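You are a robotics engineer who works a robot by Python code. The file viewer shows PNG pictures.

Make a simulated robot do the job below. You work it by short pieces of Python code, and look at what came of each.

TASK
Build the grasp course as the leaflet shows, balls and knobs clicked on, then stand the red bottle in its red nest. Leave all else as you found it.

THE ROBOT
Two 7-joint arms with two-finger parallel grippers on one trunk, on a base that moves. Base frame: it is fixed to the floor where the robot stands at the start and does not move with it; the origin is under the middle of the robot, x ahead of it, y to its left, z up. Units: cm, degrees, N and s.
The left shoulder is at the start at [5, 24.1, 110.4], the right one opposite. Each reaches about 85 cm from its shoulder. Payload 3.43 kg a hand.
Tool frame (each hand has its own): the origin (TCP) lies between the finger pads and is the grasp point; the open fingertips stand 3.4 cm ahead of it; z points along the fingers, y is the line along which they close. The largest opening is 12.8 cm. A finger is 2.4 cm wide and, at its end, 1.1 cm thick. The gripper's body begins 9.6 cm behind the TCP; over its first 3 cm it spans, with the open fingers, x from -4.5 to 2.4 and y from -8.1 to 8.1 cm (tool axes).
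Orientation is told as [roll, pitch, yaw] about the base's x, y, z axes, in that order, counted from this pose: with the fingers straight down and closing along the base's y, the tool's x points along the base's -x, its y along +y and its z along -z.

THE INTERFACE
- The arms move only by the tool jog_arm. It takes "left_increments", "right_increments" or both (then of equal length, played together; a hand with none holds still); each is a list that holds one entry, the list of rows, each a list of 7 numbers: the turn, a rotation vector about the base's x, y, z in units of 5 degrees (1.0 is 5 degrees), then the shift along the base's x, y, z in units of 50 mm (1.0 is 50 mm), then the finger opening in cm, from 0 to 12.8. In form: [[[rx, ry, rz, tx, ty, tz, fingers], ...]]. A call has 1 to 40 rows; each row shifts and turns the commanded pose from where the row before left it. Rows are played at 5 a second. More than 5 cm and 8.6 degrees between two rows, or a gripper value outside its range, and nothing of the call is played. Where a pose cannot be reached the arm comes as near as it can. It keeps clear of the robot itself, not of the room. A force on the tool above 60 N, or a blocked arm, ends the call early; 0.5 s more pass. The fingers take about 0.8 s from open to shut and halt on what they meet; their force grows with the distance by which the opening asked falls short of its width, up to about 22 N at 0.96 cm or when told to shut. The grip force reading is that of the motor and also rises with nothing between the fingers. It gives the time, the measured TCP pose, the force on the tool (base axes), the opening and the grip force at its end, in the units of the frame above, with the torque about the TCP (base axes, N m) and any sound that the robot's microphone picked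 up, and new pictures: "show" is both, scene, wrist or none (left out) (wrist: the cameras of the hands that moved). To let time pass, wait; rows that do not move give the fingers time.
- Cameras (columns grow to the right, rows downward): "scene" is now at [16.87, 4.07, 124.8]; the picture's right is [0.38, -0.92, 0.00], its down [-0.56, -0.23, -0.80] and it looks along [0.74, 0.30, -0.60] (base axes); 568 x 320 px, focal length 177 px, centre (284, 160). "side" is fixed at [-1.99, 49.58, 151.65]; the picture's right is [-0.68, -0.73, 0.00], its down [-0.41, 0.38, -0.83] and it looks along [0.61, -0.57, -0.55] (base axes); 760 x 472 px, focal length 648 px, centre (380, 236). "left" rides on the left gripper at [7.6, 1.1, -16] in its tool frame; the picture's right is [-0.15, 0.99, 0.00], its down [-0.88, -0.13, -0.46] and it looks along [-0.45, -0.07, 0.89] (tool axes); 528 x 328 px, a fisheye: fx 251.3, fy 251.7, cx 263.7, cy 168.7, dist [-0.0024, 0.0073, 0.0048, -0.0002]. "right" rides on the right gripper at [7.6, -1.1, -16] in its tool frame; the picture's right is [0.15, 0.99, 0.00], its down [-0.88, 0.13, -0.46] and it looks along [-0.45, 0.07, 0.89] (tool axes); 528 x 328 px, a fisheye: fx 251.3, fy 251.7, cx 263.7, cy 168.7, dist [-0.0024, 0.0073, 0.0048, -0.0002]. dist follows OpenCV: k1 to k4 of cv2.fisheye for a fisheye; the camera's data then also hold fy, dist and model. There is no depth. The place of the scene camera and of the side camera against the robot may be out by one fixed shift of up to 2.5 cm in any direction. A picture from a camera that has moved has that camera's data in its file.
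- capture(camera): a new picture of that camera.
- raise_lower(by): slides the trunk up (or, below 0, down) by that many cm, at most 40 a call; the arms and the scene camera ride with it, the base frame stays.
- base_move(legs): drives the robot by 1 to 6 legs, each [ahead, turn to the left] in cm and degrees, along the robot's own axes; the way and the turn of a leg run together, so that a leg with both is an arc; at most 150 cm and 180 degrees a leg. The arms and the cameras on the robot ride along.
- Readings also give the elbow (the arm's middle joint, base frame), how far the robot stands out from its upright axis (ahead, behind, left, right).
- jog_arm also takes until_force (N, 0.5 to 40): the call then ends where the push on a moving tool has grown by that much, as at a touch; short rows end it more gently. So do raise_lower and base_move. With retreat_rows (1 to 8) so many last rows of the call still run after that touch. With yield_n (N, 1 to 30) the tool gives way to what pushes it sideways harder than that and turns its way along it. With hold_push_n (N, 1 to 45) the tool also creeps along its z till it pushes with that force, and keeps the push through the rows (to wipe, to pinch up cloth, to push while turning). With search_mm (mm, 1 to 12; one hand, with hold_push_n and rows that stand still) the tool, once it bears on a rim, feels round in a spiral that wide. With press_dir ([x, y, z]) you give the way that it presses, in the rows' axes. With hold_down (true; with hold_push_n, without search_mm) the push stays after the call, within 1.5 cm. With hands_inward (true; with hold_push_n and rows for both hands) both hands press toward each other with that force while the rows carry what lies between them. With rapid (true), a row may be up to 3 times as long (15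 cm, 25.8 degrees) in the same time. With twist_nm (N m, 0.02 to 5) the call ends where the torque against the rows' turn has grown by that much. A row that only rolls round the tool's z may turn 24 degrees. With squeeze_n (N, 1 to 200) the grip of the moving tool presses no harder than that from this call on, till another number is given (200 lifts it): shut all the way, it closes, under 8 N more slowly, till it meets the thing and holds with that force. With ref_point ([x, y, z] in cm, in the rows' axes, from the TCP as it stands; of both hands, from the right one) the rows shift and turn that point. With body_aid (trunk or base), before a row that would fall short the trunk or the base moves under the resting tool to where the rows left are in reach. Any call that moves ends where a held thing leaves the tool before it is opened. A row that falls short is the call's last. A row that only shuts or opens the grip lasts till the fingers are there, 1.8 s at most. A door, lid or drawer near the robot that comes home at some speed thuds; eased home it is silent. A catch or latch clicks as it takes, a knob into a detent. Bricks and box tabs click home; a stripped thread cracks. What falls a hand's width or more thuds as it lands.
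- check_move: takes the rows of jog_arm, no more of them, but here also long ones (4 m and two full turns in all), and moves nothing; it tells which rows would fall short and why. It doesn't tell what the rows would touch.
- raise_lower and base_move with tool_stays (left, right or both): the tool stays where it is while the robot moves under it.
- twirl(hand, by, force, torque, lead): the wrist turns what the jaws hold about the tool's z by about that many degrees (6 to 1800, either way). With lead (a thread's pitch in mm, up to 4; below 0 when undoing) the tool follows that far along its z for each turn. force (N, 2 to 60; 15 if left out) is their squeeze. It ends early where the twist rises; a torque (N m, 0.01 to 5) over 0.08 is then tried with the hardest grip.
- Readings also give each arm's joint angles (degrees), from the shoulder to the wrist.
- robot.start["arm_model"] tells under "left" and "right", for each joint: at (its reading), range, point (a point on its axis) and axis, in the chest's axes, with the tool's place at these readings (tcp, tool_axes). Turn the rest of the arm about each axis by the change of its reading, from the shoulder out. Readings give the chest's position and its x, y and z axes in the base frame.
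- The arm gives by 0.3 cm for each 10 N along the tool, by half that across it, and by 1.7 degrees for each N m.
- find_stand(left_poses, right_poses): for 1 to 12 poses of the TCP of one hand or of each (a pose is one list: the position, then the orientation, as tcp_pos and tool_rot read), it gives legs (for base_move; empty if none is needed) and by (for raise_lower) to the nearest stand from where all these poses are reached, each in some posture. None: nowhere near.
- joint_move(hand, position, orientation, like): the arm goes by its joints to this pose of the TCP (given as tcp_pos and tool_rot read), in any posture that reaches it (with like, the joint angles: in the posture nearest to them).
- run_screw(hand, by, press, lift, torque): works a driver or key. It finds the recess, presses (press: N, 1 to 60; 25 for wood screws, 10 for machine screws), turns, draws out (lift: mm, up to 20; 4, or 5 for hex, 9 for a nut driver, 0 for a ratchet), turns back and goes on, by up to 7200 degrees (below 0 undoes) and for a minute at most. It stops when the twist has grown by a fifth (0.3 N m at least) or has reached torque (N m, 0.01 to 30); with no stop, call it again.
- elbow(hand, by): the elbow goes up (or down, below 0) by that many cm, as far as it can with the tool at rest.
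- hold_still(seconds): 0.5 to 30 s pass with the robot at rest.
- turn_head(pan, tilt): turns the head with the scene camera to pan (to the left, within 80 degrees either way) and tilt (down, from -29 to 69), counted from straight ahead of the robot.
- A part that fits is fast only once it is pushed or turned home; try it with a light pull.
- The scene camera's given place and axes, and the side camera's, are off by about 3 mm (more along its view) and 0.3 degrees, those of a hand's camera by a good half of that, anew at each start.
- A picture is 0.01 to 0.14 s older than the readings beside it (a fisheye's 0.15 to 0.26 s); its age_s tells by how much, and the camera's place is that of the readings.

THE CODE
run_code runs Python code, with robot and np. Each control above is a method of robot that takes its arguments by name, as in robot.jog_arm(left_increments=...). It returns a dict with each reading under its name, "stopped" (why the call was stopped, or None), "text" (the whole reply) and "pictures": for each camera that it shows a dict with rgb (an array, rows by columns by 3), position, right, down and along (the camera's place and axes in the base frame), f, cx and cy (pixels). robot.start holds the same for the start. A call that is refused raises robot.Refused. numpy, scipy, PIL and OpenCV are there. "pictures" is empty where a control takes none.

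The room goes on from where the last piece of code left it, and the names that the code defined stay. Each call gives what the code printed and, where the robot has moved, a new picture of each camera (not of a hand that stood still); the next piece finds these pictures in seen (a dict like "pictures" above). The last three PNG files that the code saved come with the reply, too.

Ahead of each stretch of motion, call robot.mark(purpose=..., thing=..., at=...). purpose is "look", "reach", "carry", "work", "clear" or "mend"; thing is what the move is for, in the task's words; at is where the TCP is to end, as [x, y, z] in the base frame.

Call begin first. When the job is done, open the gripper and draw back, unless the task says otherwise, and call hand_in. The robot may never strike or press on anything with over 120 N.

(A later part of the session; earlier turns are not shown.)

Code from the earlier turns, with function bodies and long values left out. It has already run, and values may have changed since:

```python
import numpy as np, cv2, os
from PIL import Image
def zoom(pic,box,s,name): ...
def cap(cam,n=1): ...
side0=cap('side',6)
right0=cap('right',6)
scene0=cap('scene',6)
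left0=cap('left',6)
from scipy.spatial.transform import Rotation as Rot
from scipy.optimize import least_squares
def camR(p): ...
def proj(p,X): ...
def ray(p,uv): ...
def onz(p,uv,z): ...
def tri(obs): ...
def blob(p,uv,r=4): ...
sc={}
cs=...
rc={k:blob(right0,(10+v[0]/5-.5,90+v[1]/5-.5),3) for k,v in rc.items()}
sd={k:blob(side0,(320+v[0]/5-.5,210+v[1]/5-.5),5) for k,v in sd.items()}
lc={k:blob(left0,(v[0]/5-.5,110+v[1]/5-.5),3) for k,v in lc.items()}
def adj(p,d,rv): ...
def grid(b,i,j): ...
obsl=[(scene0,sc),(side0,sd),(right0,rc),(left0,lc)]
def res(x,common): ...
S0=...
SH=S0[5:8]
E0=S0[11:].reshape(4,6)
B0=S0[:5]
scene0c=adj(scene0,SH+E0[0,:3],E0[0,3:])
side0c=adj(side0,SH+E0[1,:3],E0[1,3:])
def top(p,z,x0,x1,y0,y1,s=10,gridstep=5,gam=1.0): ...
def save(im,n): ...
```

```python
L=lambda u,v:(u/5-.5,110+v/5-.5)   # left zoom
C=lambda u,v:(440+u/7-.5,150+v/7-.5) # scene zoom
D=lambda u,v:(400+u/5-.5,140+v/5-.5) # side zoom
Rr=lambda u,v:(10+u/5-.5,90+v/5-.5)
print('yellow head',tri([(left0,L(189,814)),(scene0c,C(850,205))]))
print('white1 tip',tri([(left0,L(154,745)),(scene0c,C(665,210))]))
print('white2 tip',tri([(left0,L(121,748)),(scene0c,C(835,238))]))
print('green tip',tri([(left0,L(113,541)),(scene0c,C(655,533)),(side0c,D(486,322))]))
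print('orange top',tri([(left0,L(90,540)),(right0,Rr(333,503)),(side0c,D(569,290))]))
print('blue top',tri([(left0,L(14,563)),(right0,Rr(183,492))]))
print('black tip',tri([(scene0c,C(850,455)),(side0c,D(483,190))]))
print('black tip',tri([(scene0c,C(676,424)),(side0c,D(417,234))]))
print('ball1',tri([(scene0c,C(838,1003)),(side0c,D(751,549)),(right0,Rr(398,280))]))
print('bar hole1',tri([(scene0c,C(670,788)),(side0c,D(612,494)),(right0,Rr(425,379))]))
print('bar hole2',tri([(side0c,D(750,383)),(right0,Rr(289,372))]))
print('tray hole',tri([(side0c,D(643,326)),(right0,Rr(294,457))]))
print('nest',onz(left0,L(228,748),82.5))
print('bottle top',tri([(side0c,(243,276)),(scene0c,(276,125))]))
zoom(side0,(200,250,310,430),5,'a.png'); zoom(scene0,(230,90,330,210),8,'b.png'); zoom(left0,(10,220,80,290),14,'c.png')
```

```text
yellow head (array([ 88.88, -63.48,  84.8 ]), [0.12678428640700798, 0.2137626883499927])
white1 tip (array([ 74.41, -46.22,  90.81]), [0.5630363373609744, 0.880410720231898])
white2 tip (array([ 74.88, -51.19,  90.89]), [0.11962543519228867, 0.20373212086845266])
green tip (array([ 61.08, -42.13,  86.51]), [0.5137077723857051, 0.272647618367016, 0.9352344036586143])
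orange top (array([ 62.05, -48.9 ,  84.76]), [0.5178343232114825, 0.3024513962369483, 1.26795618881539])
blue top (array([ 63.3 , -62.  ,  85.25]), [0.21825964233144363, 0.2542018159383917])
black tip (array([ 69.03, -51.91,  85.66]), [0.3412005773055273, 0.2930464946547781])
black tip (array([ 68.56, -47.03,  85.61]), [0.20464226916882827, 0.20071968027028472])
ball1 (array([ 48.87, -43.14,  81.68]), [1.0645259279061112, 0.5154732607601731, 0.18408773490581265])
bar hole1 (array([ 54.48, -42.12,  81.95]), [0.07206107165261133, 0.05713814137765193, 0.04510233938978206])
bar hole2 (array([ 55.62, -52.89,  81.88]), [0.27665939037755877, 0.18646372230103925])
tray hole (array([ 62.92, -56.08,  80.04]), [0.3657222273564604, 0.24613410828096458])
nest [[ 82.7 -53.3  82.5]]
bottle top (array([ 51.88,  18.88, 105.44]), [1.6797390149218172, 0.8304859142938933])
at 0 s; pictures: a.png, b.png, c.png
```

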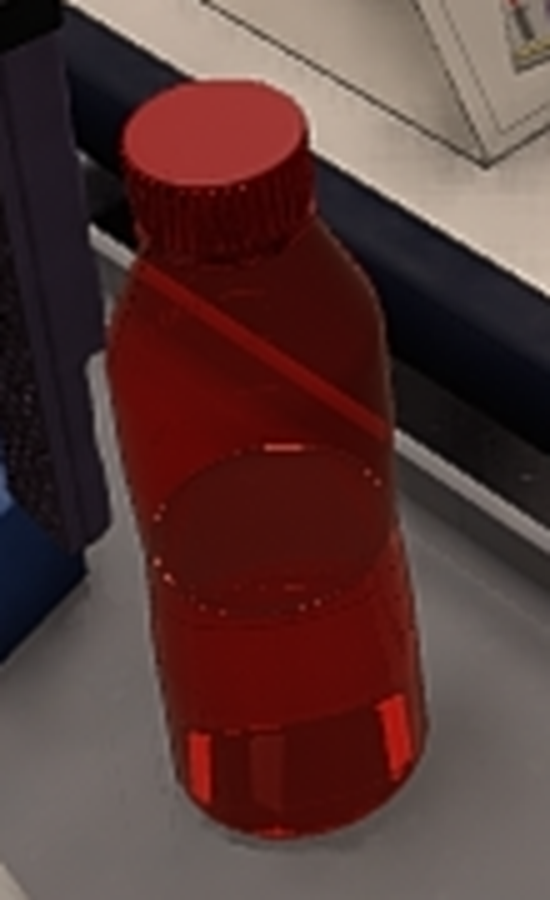

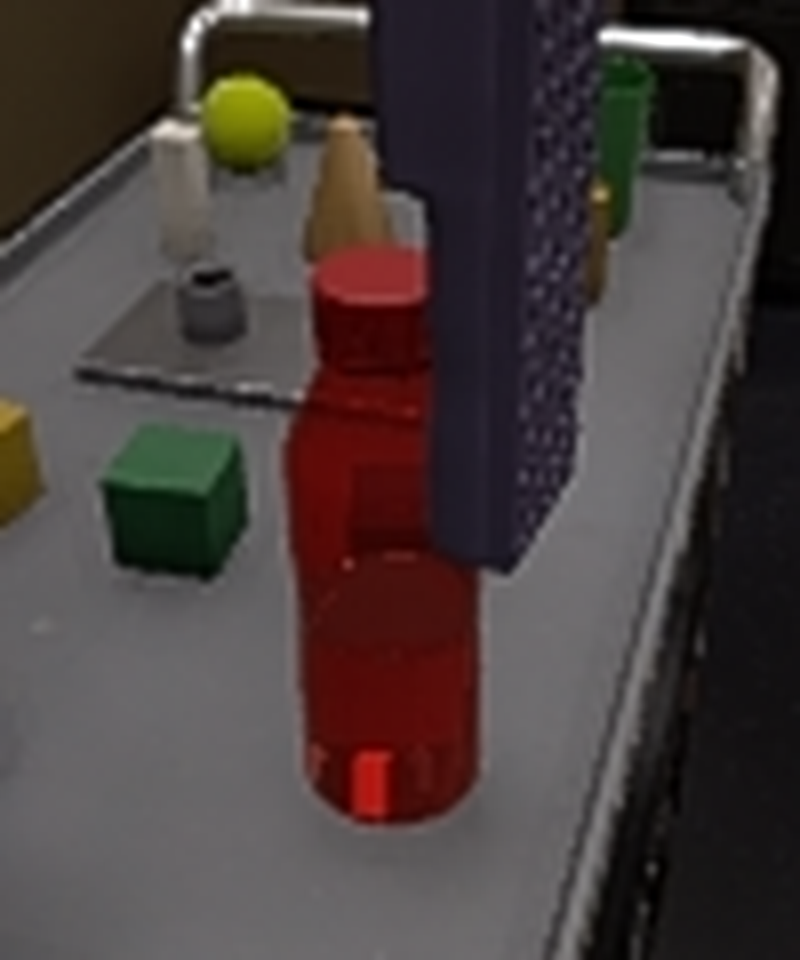

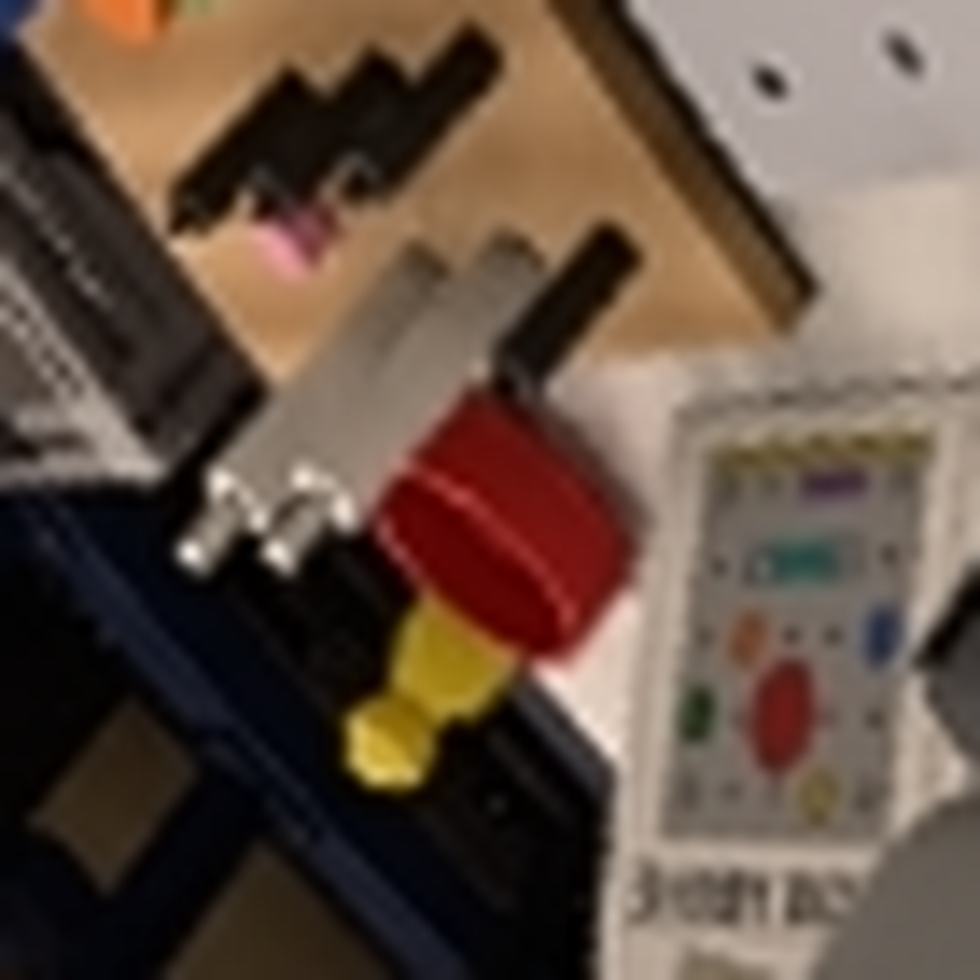

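```python
AM=robot.start['arm_model']
def fk(side,q):
    m=AM[side]; R=np.eye(3); t=np.zeros(3); pts=[]
    for i in range(7):
        a=np.array(m['axis'][i]); a=a/np.linalg.norm(a); p=np.array(m['point'][i]); pts.append(R@p+t)
        Ri=Rot.from_rotvec(a*np.radians(q[i]-m['at'][i])).as_matrix()
        t=R@(p-Ri@p)+t; R=R@Ri
    return R@np.array(m['tcp'])+t, R@np.array(m['tool_axes']).T, np.array(pts)
R0=np.array([[-1,0,0],[0,1,0],[0,0,-1.]])
def Rtool(rpy): return Rot.from_euler('xyz',rpy,degrees=True).as_matrix()@R0
def ik(side,pos,R,q0,w=0.002,qref=None):
    rg=np.array(AM[side]['range']); qref=np.array(q0 if qref is None else qref)
    def f(q):
        p,Rr_,_=fk(side,q); return np.r_[p-pos,20*Rot.from_matrix(Rr_@R.T).as_rotvec(),w*(q-qref)]
    s=least_squares(f,np.clip(q0,rg[:,0]+1,rg[:,1]-1),bounds=(rg[:,0],rg[:,1])); return s.x,np.linalg.norm(s.fun[:6])
def tochest(st,pos,R):
    Rz=Rot.from_euler('z',st[2],degrees=True).as_matrix(); return Rz.T@(np.array(pos)-[st[0],st[1],st[3]]),Rz.T@R
qr=robot.start['right_joint angles']
T={'nest':((83,-53,84),0),'yellow':((88.9,-63.5,86),0),'yellow15':((88.9,-63.5,86),-15),'yellow25':((88.9,-63.5,86),-25),'white':((75,-51,91),0),'pink':((49.3,-65,84),0),'ball':((48.9,-43,84),0),'00':(grid(B0,0,0)+[0,0,8],0),'40':(grid(B0,4,0)+[0,0,5],0),'44':(grid(B0,4,4)+[0,0,5],0)}
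for st in [(19,-26,6,116.5),(19,-26,12,116.5),(19,-22,6,116.5)]:
    print(st)
    for k,(p,pt) in T.items():
        q,e=ik('right',*tochest(st,p,Rtool([0,pt,6])),[60,40,-40,80,-50,80,-30]); print('  ',k,q.round(0),round(e,2))
print('leaflet top-left',tri([(side0c,(228,127.5)),(scene0c,(340+183/5-.5,80+66/5-.5))]))
print('leaflet bottom-left',tri([(side0c,(297.1,282.5)),(scene0c,(340+103/5-.5,80+465/5-.5))]))
for z in (70,75,80,85,90): print(z,onz(side0c,[(550,410),(562,360),(585,300),(620,268),(682,288),(735,335)],z)[:,:2].round(0).tolist())
print(robot.find_stand(right_poses=[[88.9,-63.5,86,0,0,6],[83,-53,84,0,0,6],[66.8,-9.6,88,0,0,6],[47.6,-33,85,0,0,6],[49.3,-65,84,0,0,6]]))
zoom(left0,(0,0,264,164),5,'a.png'); zoom(right0,(150,0,414,100),5,'b.png'); zoom(side0,(500,0,760,472),2.5,'c.png')
```

```text
(19, -26, 6, 116.5)
   nest [  77.   33.  -81.   48.  -99.   84. -165.] 0.0
   yellow [  85.   36.  -97.   38.  -90.   75. -172.] 4.01
   yellow15 [  84.   43.  -96.   48.  -90.   63. -172.] 1.22
   yellow25 [  71.   49.  -73.   58. -105.   61. -172.] 0.0
   white [  76.   47.  -72.   82. -100.   96. -147.] 0.0
   pink [  39.  103.  -65.  131. -100.   64. -147.] 0.0
   ball [  56.   57.  -76.  139. -113.   94. -101.] 0.0
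   00 [  83.  -13.  -89.   51.  -97.   88. -116.] 0.0
   40 [  77.   -8.  -95.   99. -103.   89.  -73.] 0.0
   44 [  67.   35.  -86.  134. -110.   96.  -83.] 0.0
(19, -26, 12, 116.5)
   nest [  73.   45.  -76.   59. -101.   86. -161.] 0.0
   yellow [  85.   45.  -95.   43.  -90.   77. -172.] 3.07
   yellow15 [  83.   54.  -94.   55.  -90.   64. -172.] 0.53
   yellow25 [  65.   60.  -67.   66. -106.   61. -169.] 0.0
   white [  71.   57.  -67.   89. -100.   97. -144.] 0.0
   pink [  40.  113.  -74.  134.  -99.   55. -148.] 0.0
   ball [  49.   65.  -71.  144. -115.   92.  -98.] 0.06
   00 [  83.   -3.  -88.   62.  -98.   89. -109.] 0.0
   40 [  76.   -2.  -94.  104. -104.   90.  -68.] 0.0
   44 [  63.   41.  -83.  139. -112.   97.  -79.] 0.0
(19, -22, 6, 116.5)
   nest [  77.   36.  -80.   46.  -99.   84. -170.] 0.0
   yellow [  86.   39.  -99.   40.  -90.   72. -172.] 5.04
   yellow15 [  85.   47.  -99.   49.  -90.   61. -172.] 2.38
   yellow25 [  84.   53.  -99.   57.  -90.   51. -172.] 0.99
   white [  75.   51.  -71.   81. -100.   96. -152.] 0.0
   pink [  40.  107.  -69.  126.  -95.   61. -157.] 0.0
   ball [  50.   67.  -70.  141. -113.   91. -109.] 0.0
   00 [  83.   -4.  -88.   63.  -98.   89. -112.] 0.0
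   40 [  76.   -1.  -94.  108. -104.   90.  -71.] 0.0
   44 [  63.   44.  -82.  138. -112.   97.  -89.] 0.0
leaflet top-left (array([ 91.08,  -3.34, 104.54]), [0.3826867140522259, 0.21064065110776328])
leaflet bottom-left (array([76.51, -4.96, 78.37]), [0.4337552940116741, 0.20450495048573172])
70 [[31.0, -21.0], [36.0, -32.0], [43.0, -49.0], [44.0, -64.0], [32.0, -67.0], [18.0, -61.0]]
75 [[29.0, -16.0], [34.0, -27.0], [40.0, -43.0], [41.0, -57.0], [29.0, -60.0], [17.0, -54.0]]
80 [[27.0, -12.0], [32.0, -22.0], [37.0, -37.0], [38.0, -50.0], [27.0, -53.0], [16.0, -47.0]]
85 [[25.0, -8.0], [29.0, -17.0], [34.0, -31.0], [35.0, -43.0], [25.0, -46.0], [15.0, -40.0]]
90 [[23.0, -4.0], [27.0, -12.0], [32.0, -25.0], [32.0, -36.0], [23.0, -38.0], [13.0, -34.0]]
{'stopped': None, 'text': 'legs: [[0.0, -68.2], [40.39, 0.0], [0.0, 128.2]]\nby: -20.0', 'legs': [[0.0, -68.2], [40.39, 0.0], [0.0, 128.2]], 'by': -20.0, 'pictures': {}}
at 0 s; pictures: scene, side, a.png, b.png, c.png
```

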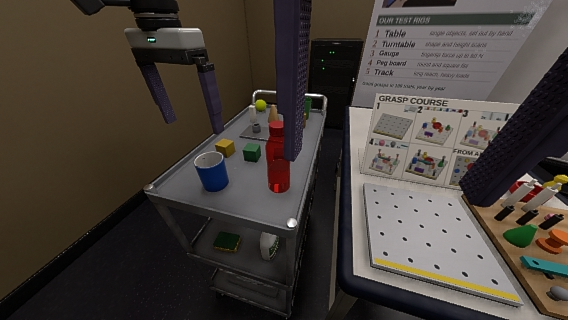

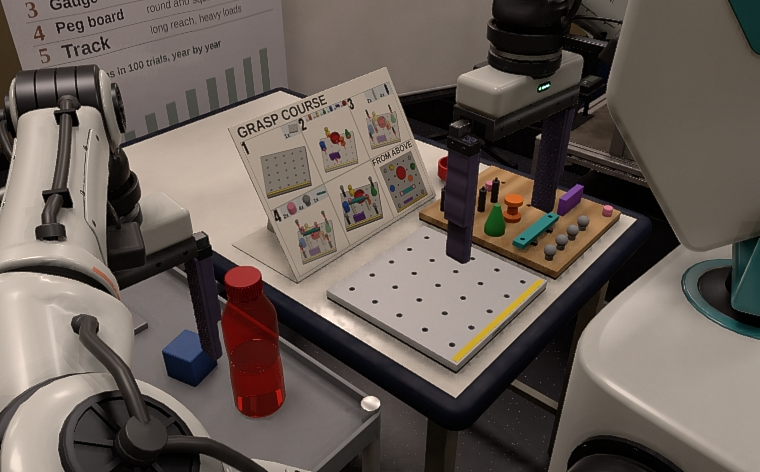

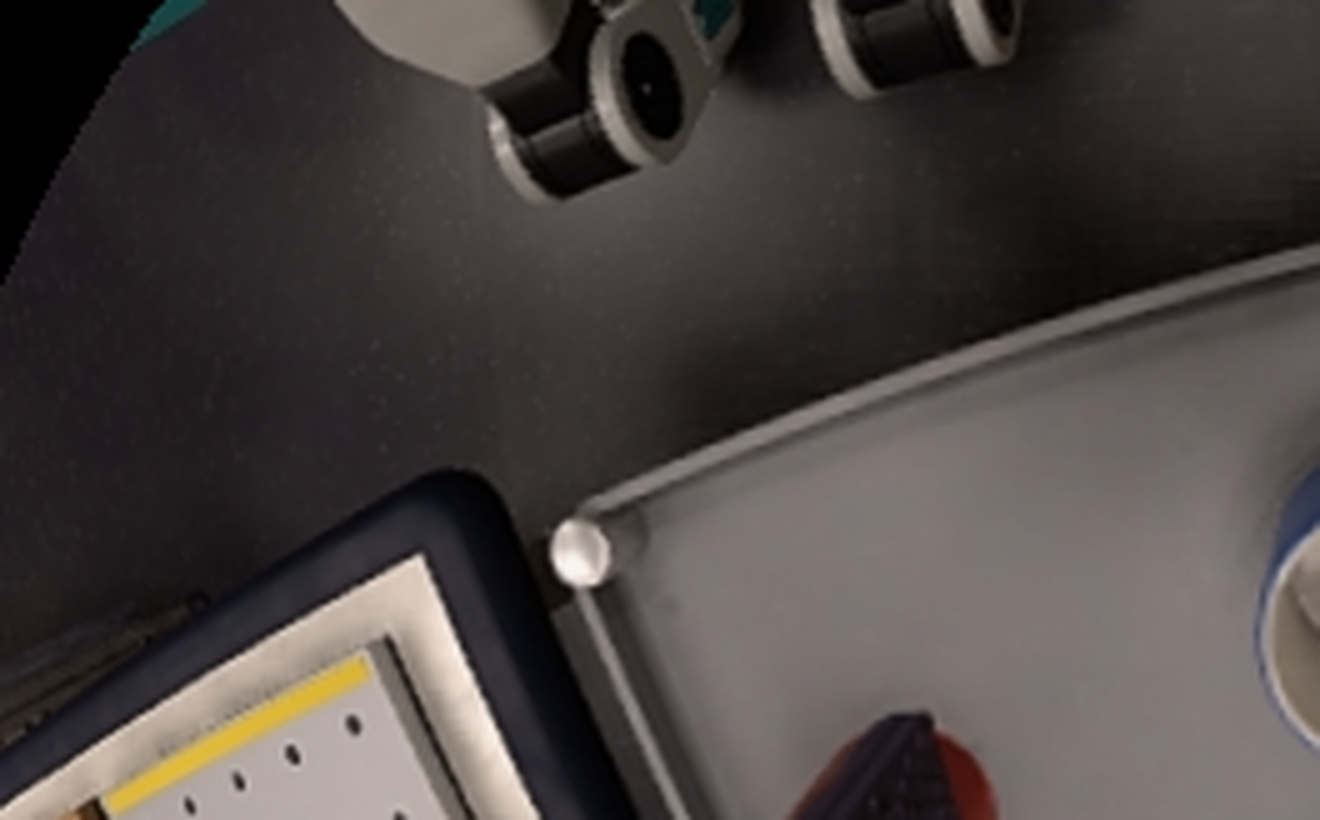

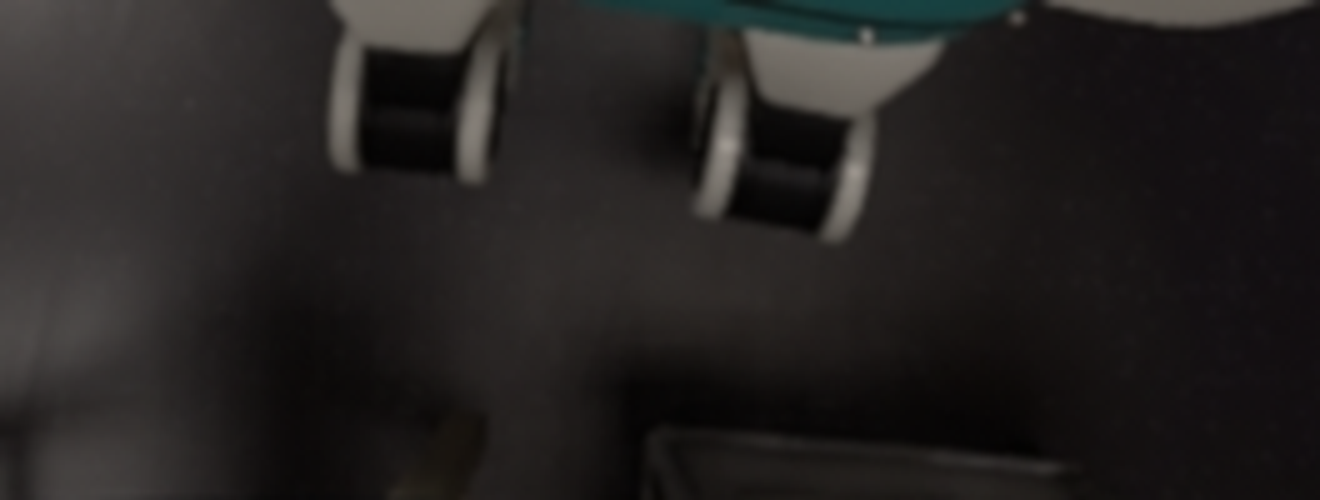

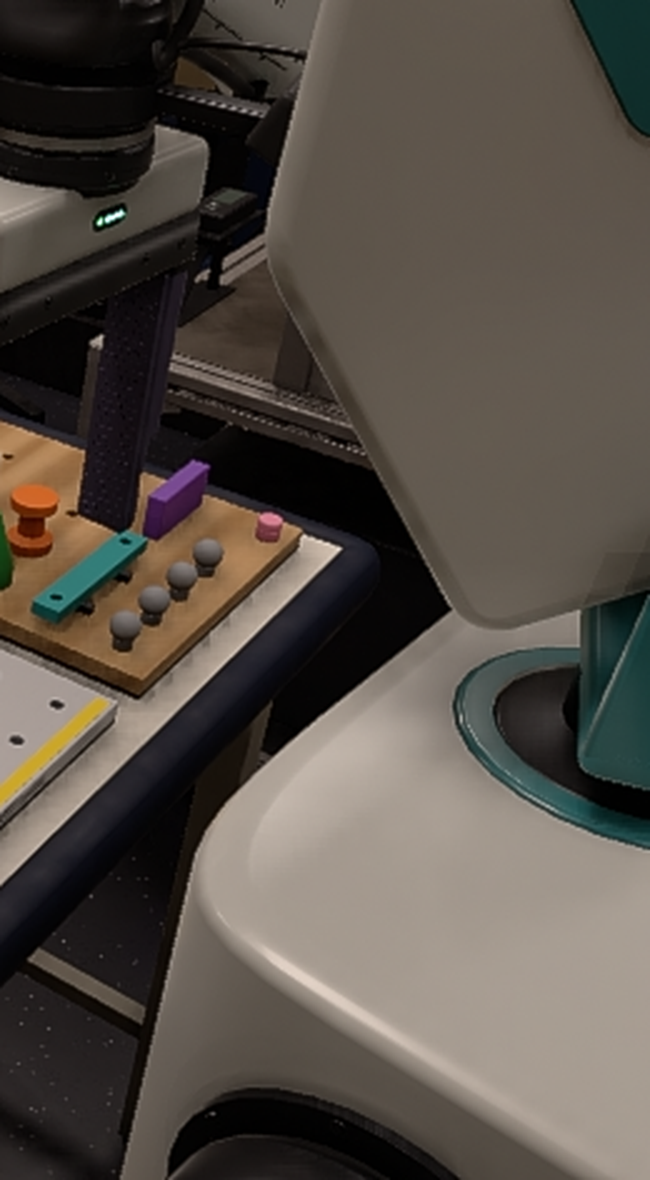

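```python
print('knee R',tri([(left0,(114,33)),(right0,(232,29))]),'knee L',tri([(left0,(182,12)),(right0,(306,41))]))
def sim(legs,s=(0,0,0)):
    x,y,h=s; out=[]
    for d,a in legs:
        for i in range(40):
            h+=a/80; x+=d/40*np.cos(np.radians(h)); y+=d/40*np.sin(np.radians(h)); h+=a/80; out.append((x,y,h))
    return np.array(out)
def legsf(v): return [[3,-72],[v[0],0],[12,80],[v[1],0]]
s=least_squares(lambda v:sim(legsf(v))[-1,:2]-[18.5,-26],[15,5]); legs=legsf(s.x); print(legs)
tr=sim(legs)
def pts(tr,P):
    c,s_=np.cos(np.radians(tr[:,2]))[:,None],np.sin(np.radians(tr[:,2]))[:,None]; P=np.array(P,float)
    return tr[:,:1]+c*P[:,0]-s_*P[:,1],tr[:,1:2]+s_*P[:,0]+c*P[:,1]
X,Y=pts(tr,[(20,y) for y in range(-19,20,2)]+[(x,19) for x in range(0,20,2)]+[(12,28),(0,30)]); print('to table leg',np.hypot(X-41.5,Y+9.9).min(),'to cart corner',np.hypot(X-38.5,Y-10).min())
X,Y=pts(tr,[(13,22),(13,-22),(0,26),(-20,22)]); print('to table edge',((35+0.108*(-3-Y))-X).min(0))
```

```text
knee R (array([ 17.1 , -12.44,  44.75]), [0.6018643900488581, 0.6129163316794518]) knee L (array([17.52, 13.08, 43.91]), [1.0215884696982784, 0.9480162173796844])
[[3, -72], [np.float64(19.566990805300865), 0], [12, 80], [np.float64(0.8205704041342124), 0]]
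to table leg 3.3720000229124305 to cart corner 7.773947914050336
to table edge [ 1.3   5.21  2.95 11.02]
at 0 s; pictures: none, as the robot has not moved
```

```python
def legsf(v): return [[2,-78],[float(v[0]),0],[6,86],[float(v[1]),0]]
s=least_squares(lambda v:sim(legsf(v))[-1,:2]-[18.5,-26],[15,5]); legs=legsf(s.x); print(legs)
tr=sim(legs)
X,Y=pts(tr,[(13,22),(13,-22),(0,26),(-20,22)]); print('to table edge',((35+0.108*(-3-Y))-X).min(0))
robot.mark(purpose='reach',thing='grasp course parts on the tray',at=[48.7,-21.4,123.4])
r=robot.raise_lower(by=6); print(r['stopped'],r['left_tcp_pos'])
r=robot.base_move(legs=legs); print(r['text'])
```

```text
[[2, -78], [23.30728289829239, 0], [6, 86], [7.826605895820126, 0]]
to table edge [ 4.65  5.21  4.97 11.01]
None [43.17, 35.28, 115.46]
clock: 13.7
left_tcp_pos: [55.53, 14.38, 115.5]
left_tool_rot: [0.0, 0.0, 7.6]
left_contact_force: [-0.8, 0.1, -0.3]
left_torque: [0.01, -0.01, 0.0]
left_gripper_width: 12.81
left_finger_force: 0.0
left_joint angles: [-25.3, 131.1, 39.4, 90.5, 126.8, -95.6, 25.3]
left_elbow: [26.76, 21.82, 134.76]
right_tcp_pos: [47.74, -21.83, 123.34]
right_tool_rot: [0.0, 0.0, 7.7]
right_contact_force: [0.4, 0.5, 0.3]
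right_torque: [0.04, 0.02, 0.01]
right_gripper_width: 12.78
right_finger_force: 0.0
right_joint angles: [121.6, 7.4, -66.4, 87.6, -56.3, 115.1, -85.4]
right_elbow: [51.39, -48.47, 133.38]
trunk travel left (down, up): [-33.5, 6.6]
robot x, y, heading: [17.38, -26.34, 7.6]
stands out: [47.6, 28.0, 53.9, 32.7]
chest position: [17.63, -26.45, 116.48]
chest axes: [[0.9913, 0.1319, 0.0], [-0.1319, 0.9913, 0.0], [0.0, 0.0, 1.0]]
head pan, tilt: [22.5, 37.1]
stops so far: 1
stopped in leg 4: the robot was blocked (the scanner: something stands in the base's way); the commanded pose is now the measured one
at 14 s; pictures: scene, right, left, side
```

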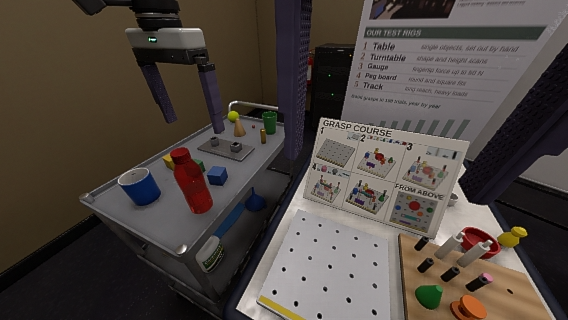

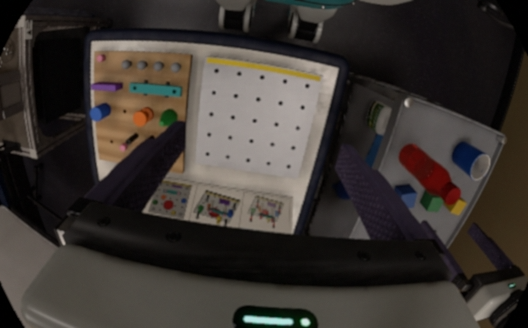

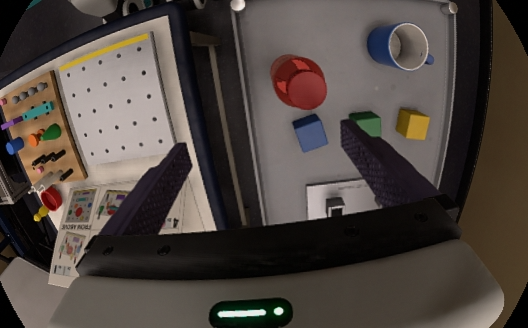

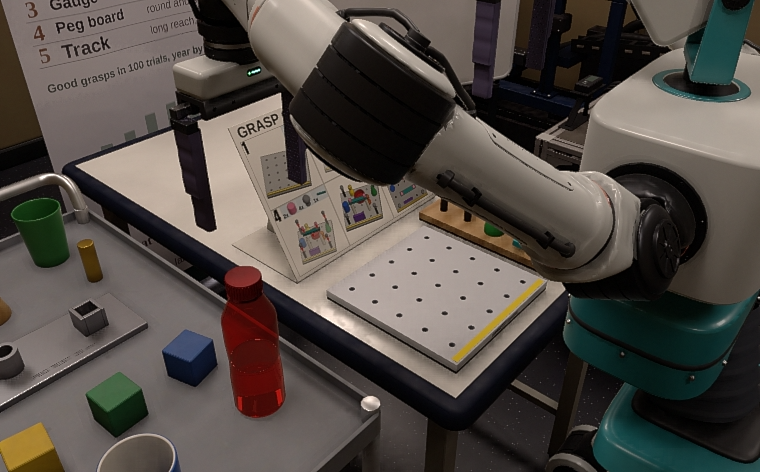

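```python
scene1=cap('scene',5); right1=cap('right',5); left1=cap('left',5); side1=cap('side',3)
zoom(scene1,(390,170,568,320),7,'a.png')
zoom(scene1,(300,110,480,245),7,'b.png')
robot.mark(purpose='look',thing='board and parts tray',at=[47.7,-21.8,123.3])
r=robot.turn_head(pan=-22,tilt=56); print(r['stopped'],r['head pan, tilt'])
scene2=cap('scene',5); print(scene2['position'])
zoom(scene2,(130,40,440,290),4,'c.png')
```

```text
None [17.4, 39.3]
[ 34.   -21.07 130.39]
at 15 s; pictures: scene, side, a.png, b.png, c.png
```

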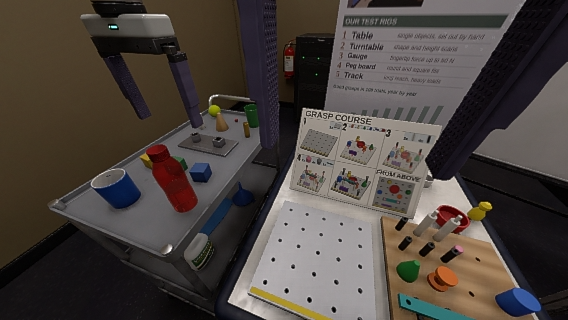

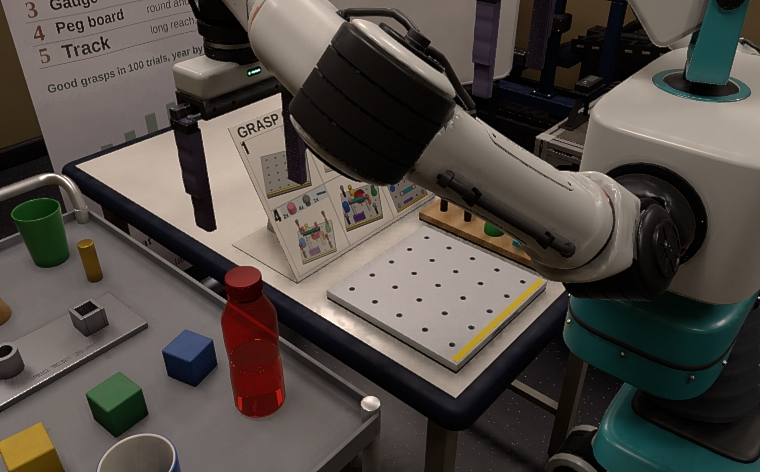

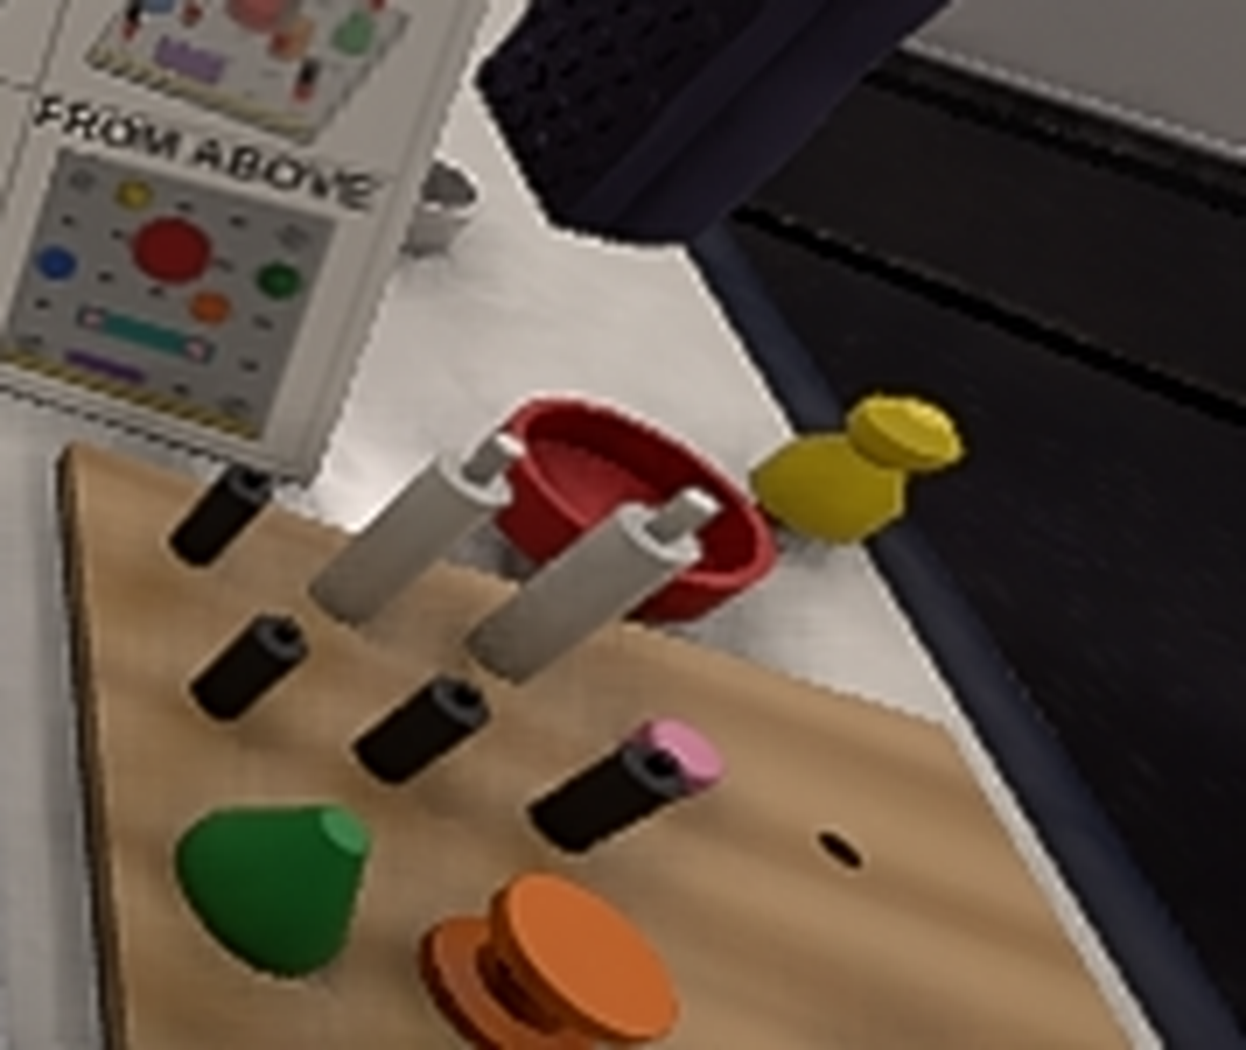

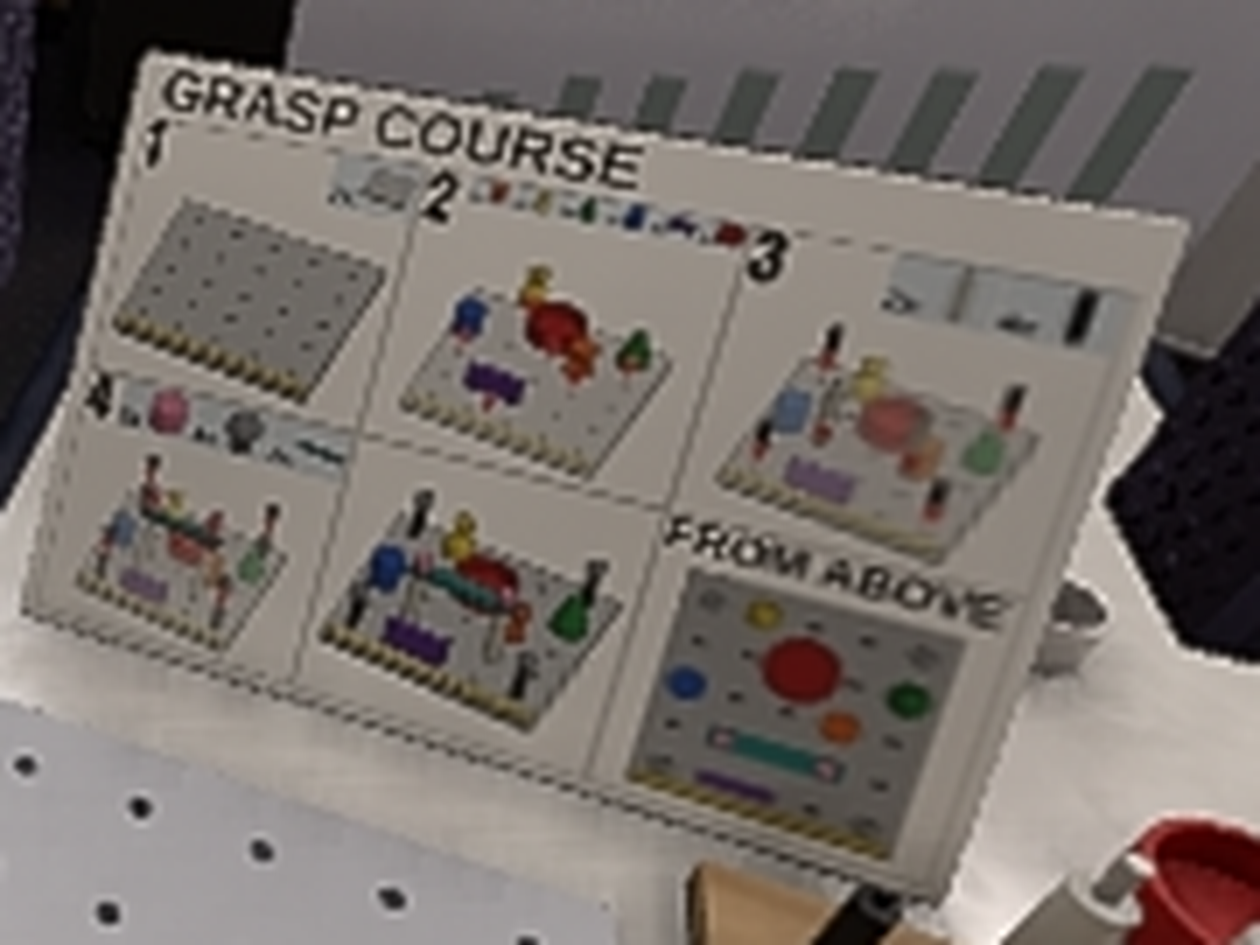

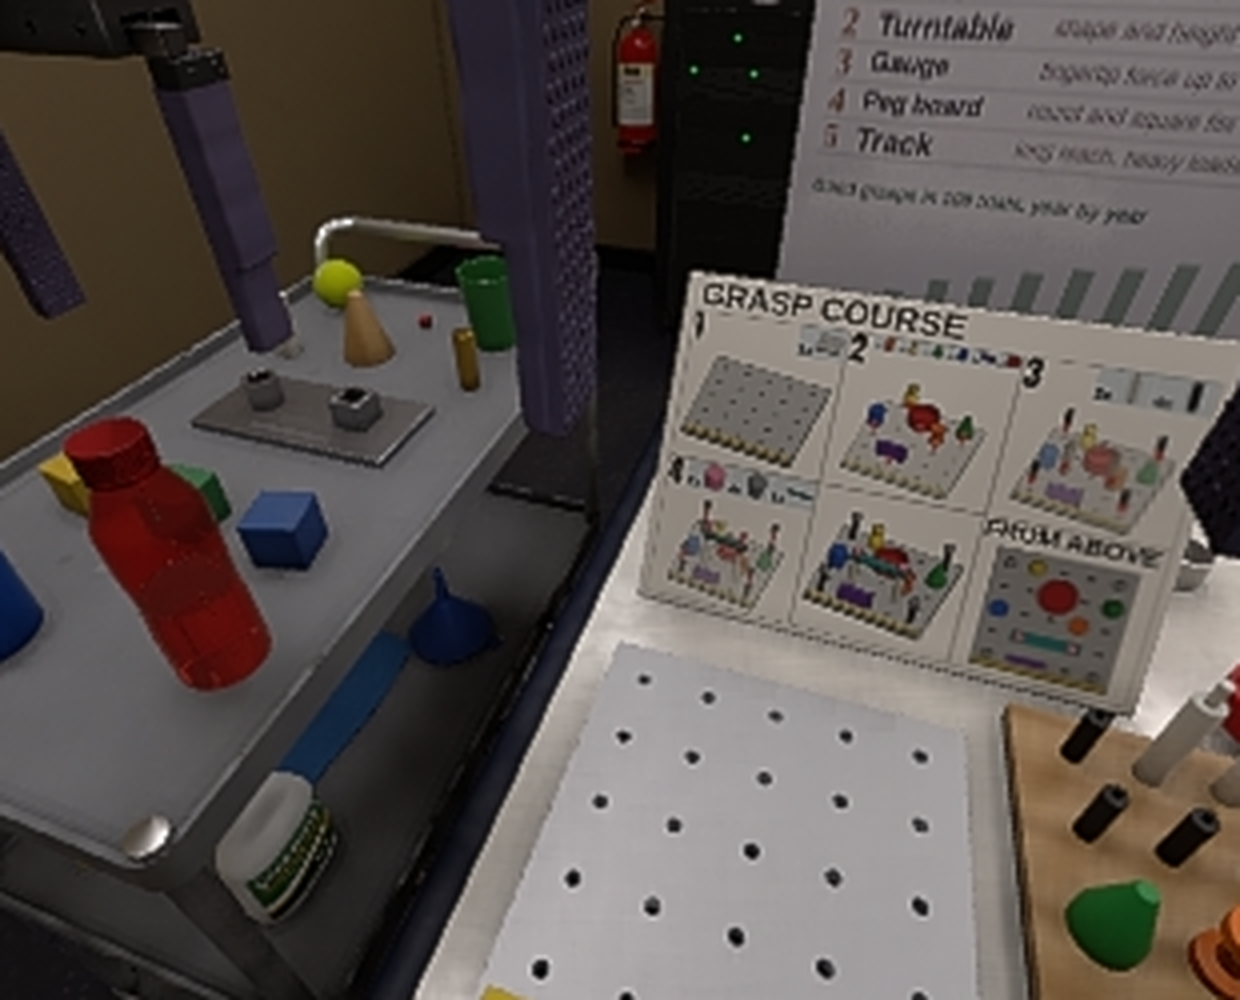

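```python
def hole(p,X,rad=0.45,sat=0.55):
    c=proj(p,X)[0]; H_,W_=p['rgb'].shape[:2]
    ring=proj(p,[X+rad*np.array([np.cos(a),np.sin(a),0]) for a in np.linspace(0,6.28,12)]); rp=np.linalg.norm(ring-c,axis=1).max()
    r=int(np.ceil(rp+(3.5 if p.get('model') else 2))); g=p['rgb'].astype(float).mean(2); c0=c.copy()
    for it in range(4):
        u,v=int(round(c[0])),int(round(c[1]))
        if u-r<0 or v-r<0 or u+r>=W_ or v+r>=H_: return None
        w=g[v-r:v+r+1,u-r:u+r+1]; edge=np.r_[w[0],w[-1],w[:,0],w[:,-1]]; bg=np.median(edge)
        if bg-w.min()<0.25*bg or bg<70: return None
        d=np.clip((bg-w)/(bg-w.min())-0.1,0,sat)
        yy,xx=np.mgrid[v-r:v+r+1,u-r:u+r+1]; c=np.array([(d*xx).sum(),(d*yy).sum()])/d.sum()
    if (bg-edge.min())>0.3*(bg-w.min()) or (edge.max()-bg)>0.4*bg or np.linalg.norm(c-c0)>r+1: return None
    return c
def holes(p,b,skip=()):
    o={}
    for i in range(5):
        for j in range(5):
            if (i,j) in skip: continue
            c=hole(p,grid(b,i,j))
            if c is not None: o[i,j]=c
    return o
def adjc(p,e,sh=0):  # mount error in the camera's own axes
    R=camR(p); return adj(p,R.T@e[:3]+sh,R.T@e[3:])
VIEWS=[]
def addview(name,p,guess=None):
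    o=holes(guess if guess is not None else p,B0); VIEWS.append((name,p,o)); return len(o)
g=lambda p:adj(p,SH+E0[0,:3],E0[0,3:])
print([addview('scene',p,g(p)) for p in (scene0,scene1,scene2)],addview('side',side0,side0c),[addview('right',p) for p in (right0,right1)],[addview('left',p) for p in (left0,left1)])
NM=['scene','side','right','left']
def BA():
    n=len(VIEWS)
    def res(x):
        b=x[:5]; sh=x[5:8]; e=x[8:32].reshape(4,6); nz=x[32:].reshape(n,6); out=[]
        for m,(nm,p,o) in enumerate(VIEWS):
            k=NM.index(nm); q=adj(adjc(p,e[k],sh if k<2 else 0),nz[m,:3],nz[m,3:])
            out.append(((proj(q,[grid(b,*kk) for kk in o])-np.array(list(o.values())))/0.15).ravel())
            out.append(nz[m]/(np.array([.1,.1,.1,.08,.08,.08]) if nm!='side' else 0.01))
        out.append((e/np.array([[.25],[.25],[.14],[.14]])).ravel()); out.append(sh/1.5)
        return np.concatenate(out)
    s=least_squares(res,np.r_[B0,SH,np.zeros(24+6*n)],loss='soft_l1',f_scale=2)
    return s
s=BA(); X=s.x; print(s.cost,X[:5],X[5:8]); print(X[8:32].reshape(4,6)); print(X[32:].reshape(-1,6)); print(np.sqrt(np.diag(np.linalg.inv(s.jac.T@s.jac)))[:8])
def setcal(X):
    global B0,SH,EM,CV
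    B0=X[:5]; SH=X[5:8]; EM=dict(zip(NM,X[8:32].reshape(4,6))); nz=X[32:].reshape(-1,6)
    CV=[adj(cal(nm,p),nz[m,:3],nz[m,3:]) for m,(nm,p,o) in enumerate(VIEWS)]
def cal(nm,p): return adjc(p,EM[nm],SH if nm in('scene','side') else 0)
setcal(X)
for q,(nm,p,o) in zip(CV,VIEWS): print(nm,np.sqrt(((proj(q,[grid(B0,*kk) for kk in o])-np.array(list(o.values())))**2).mean()).round(3))
zoom(left1,(0,60,100,240),7,'a.png'); zoom(right1,(80,40,200,180),9,'b.png'); zoom(scene2,(380,180,568,320),7,'c.png')
```

```text
[25, 22, 24] 23 [8, 25] [16, 25]
102.56332248798367 [ 57.34 -21.63  80.06   6.17   5.42] [-0.22 -1.33 -0.65]
[[ 0.06 -0.01  0.23  0.28  0.28  0.24]
 [ 0.17 -0.02 -0.16  0.03  0.2  -0.07]
 [ 0.04 -0.05  0.06 -0.01 -0.02 -0.16]
 [-0.02  0.05 -0.07 -0.15  0.11 -0.  ]]
[[ 0.05  0.01 -0.08  0.04 -0.01 -0.01]
 [-0.01  0.    0.01 -0.01 -0.   -0.01]
 [-0.01 -0.01  0.04 -0.01 -0.01 -0.01]
 [-0.   -0.    0.   -0.    0.   -0.  ]
 [ 0.01 -0.    0.01 -0.06 -0.02  0.05]
 [-0.02  0.02 -0.05  0.03  0.02 -0.01]
 [ 0.02  0.04  0.05 -0.04 -0.04  0.03]
 [-0.01 -0.05 -0.01  0.06 -0.   -0.01]]
[0.15 0.16 0.19 0.09 0.01 0.25 0.24 0.24]
scene 0.061
scene 0.062
scene 0.048
side 0.052
right 0.158
right 0.16
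left 0.106
left 0.337
at 15 s; pictures: a.png, b.png, c.png
```

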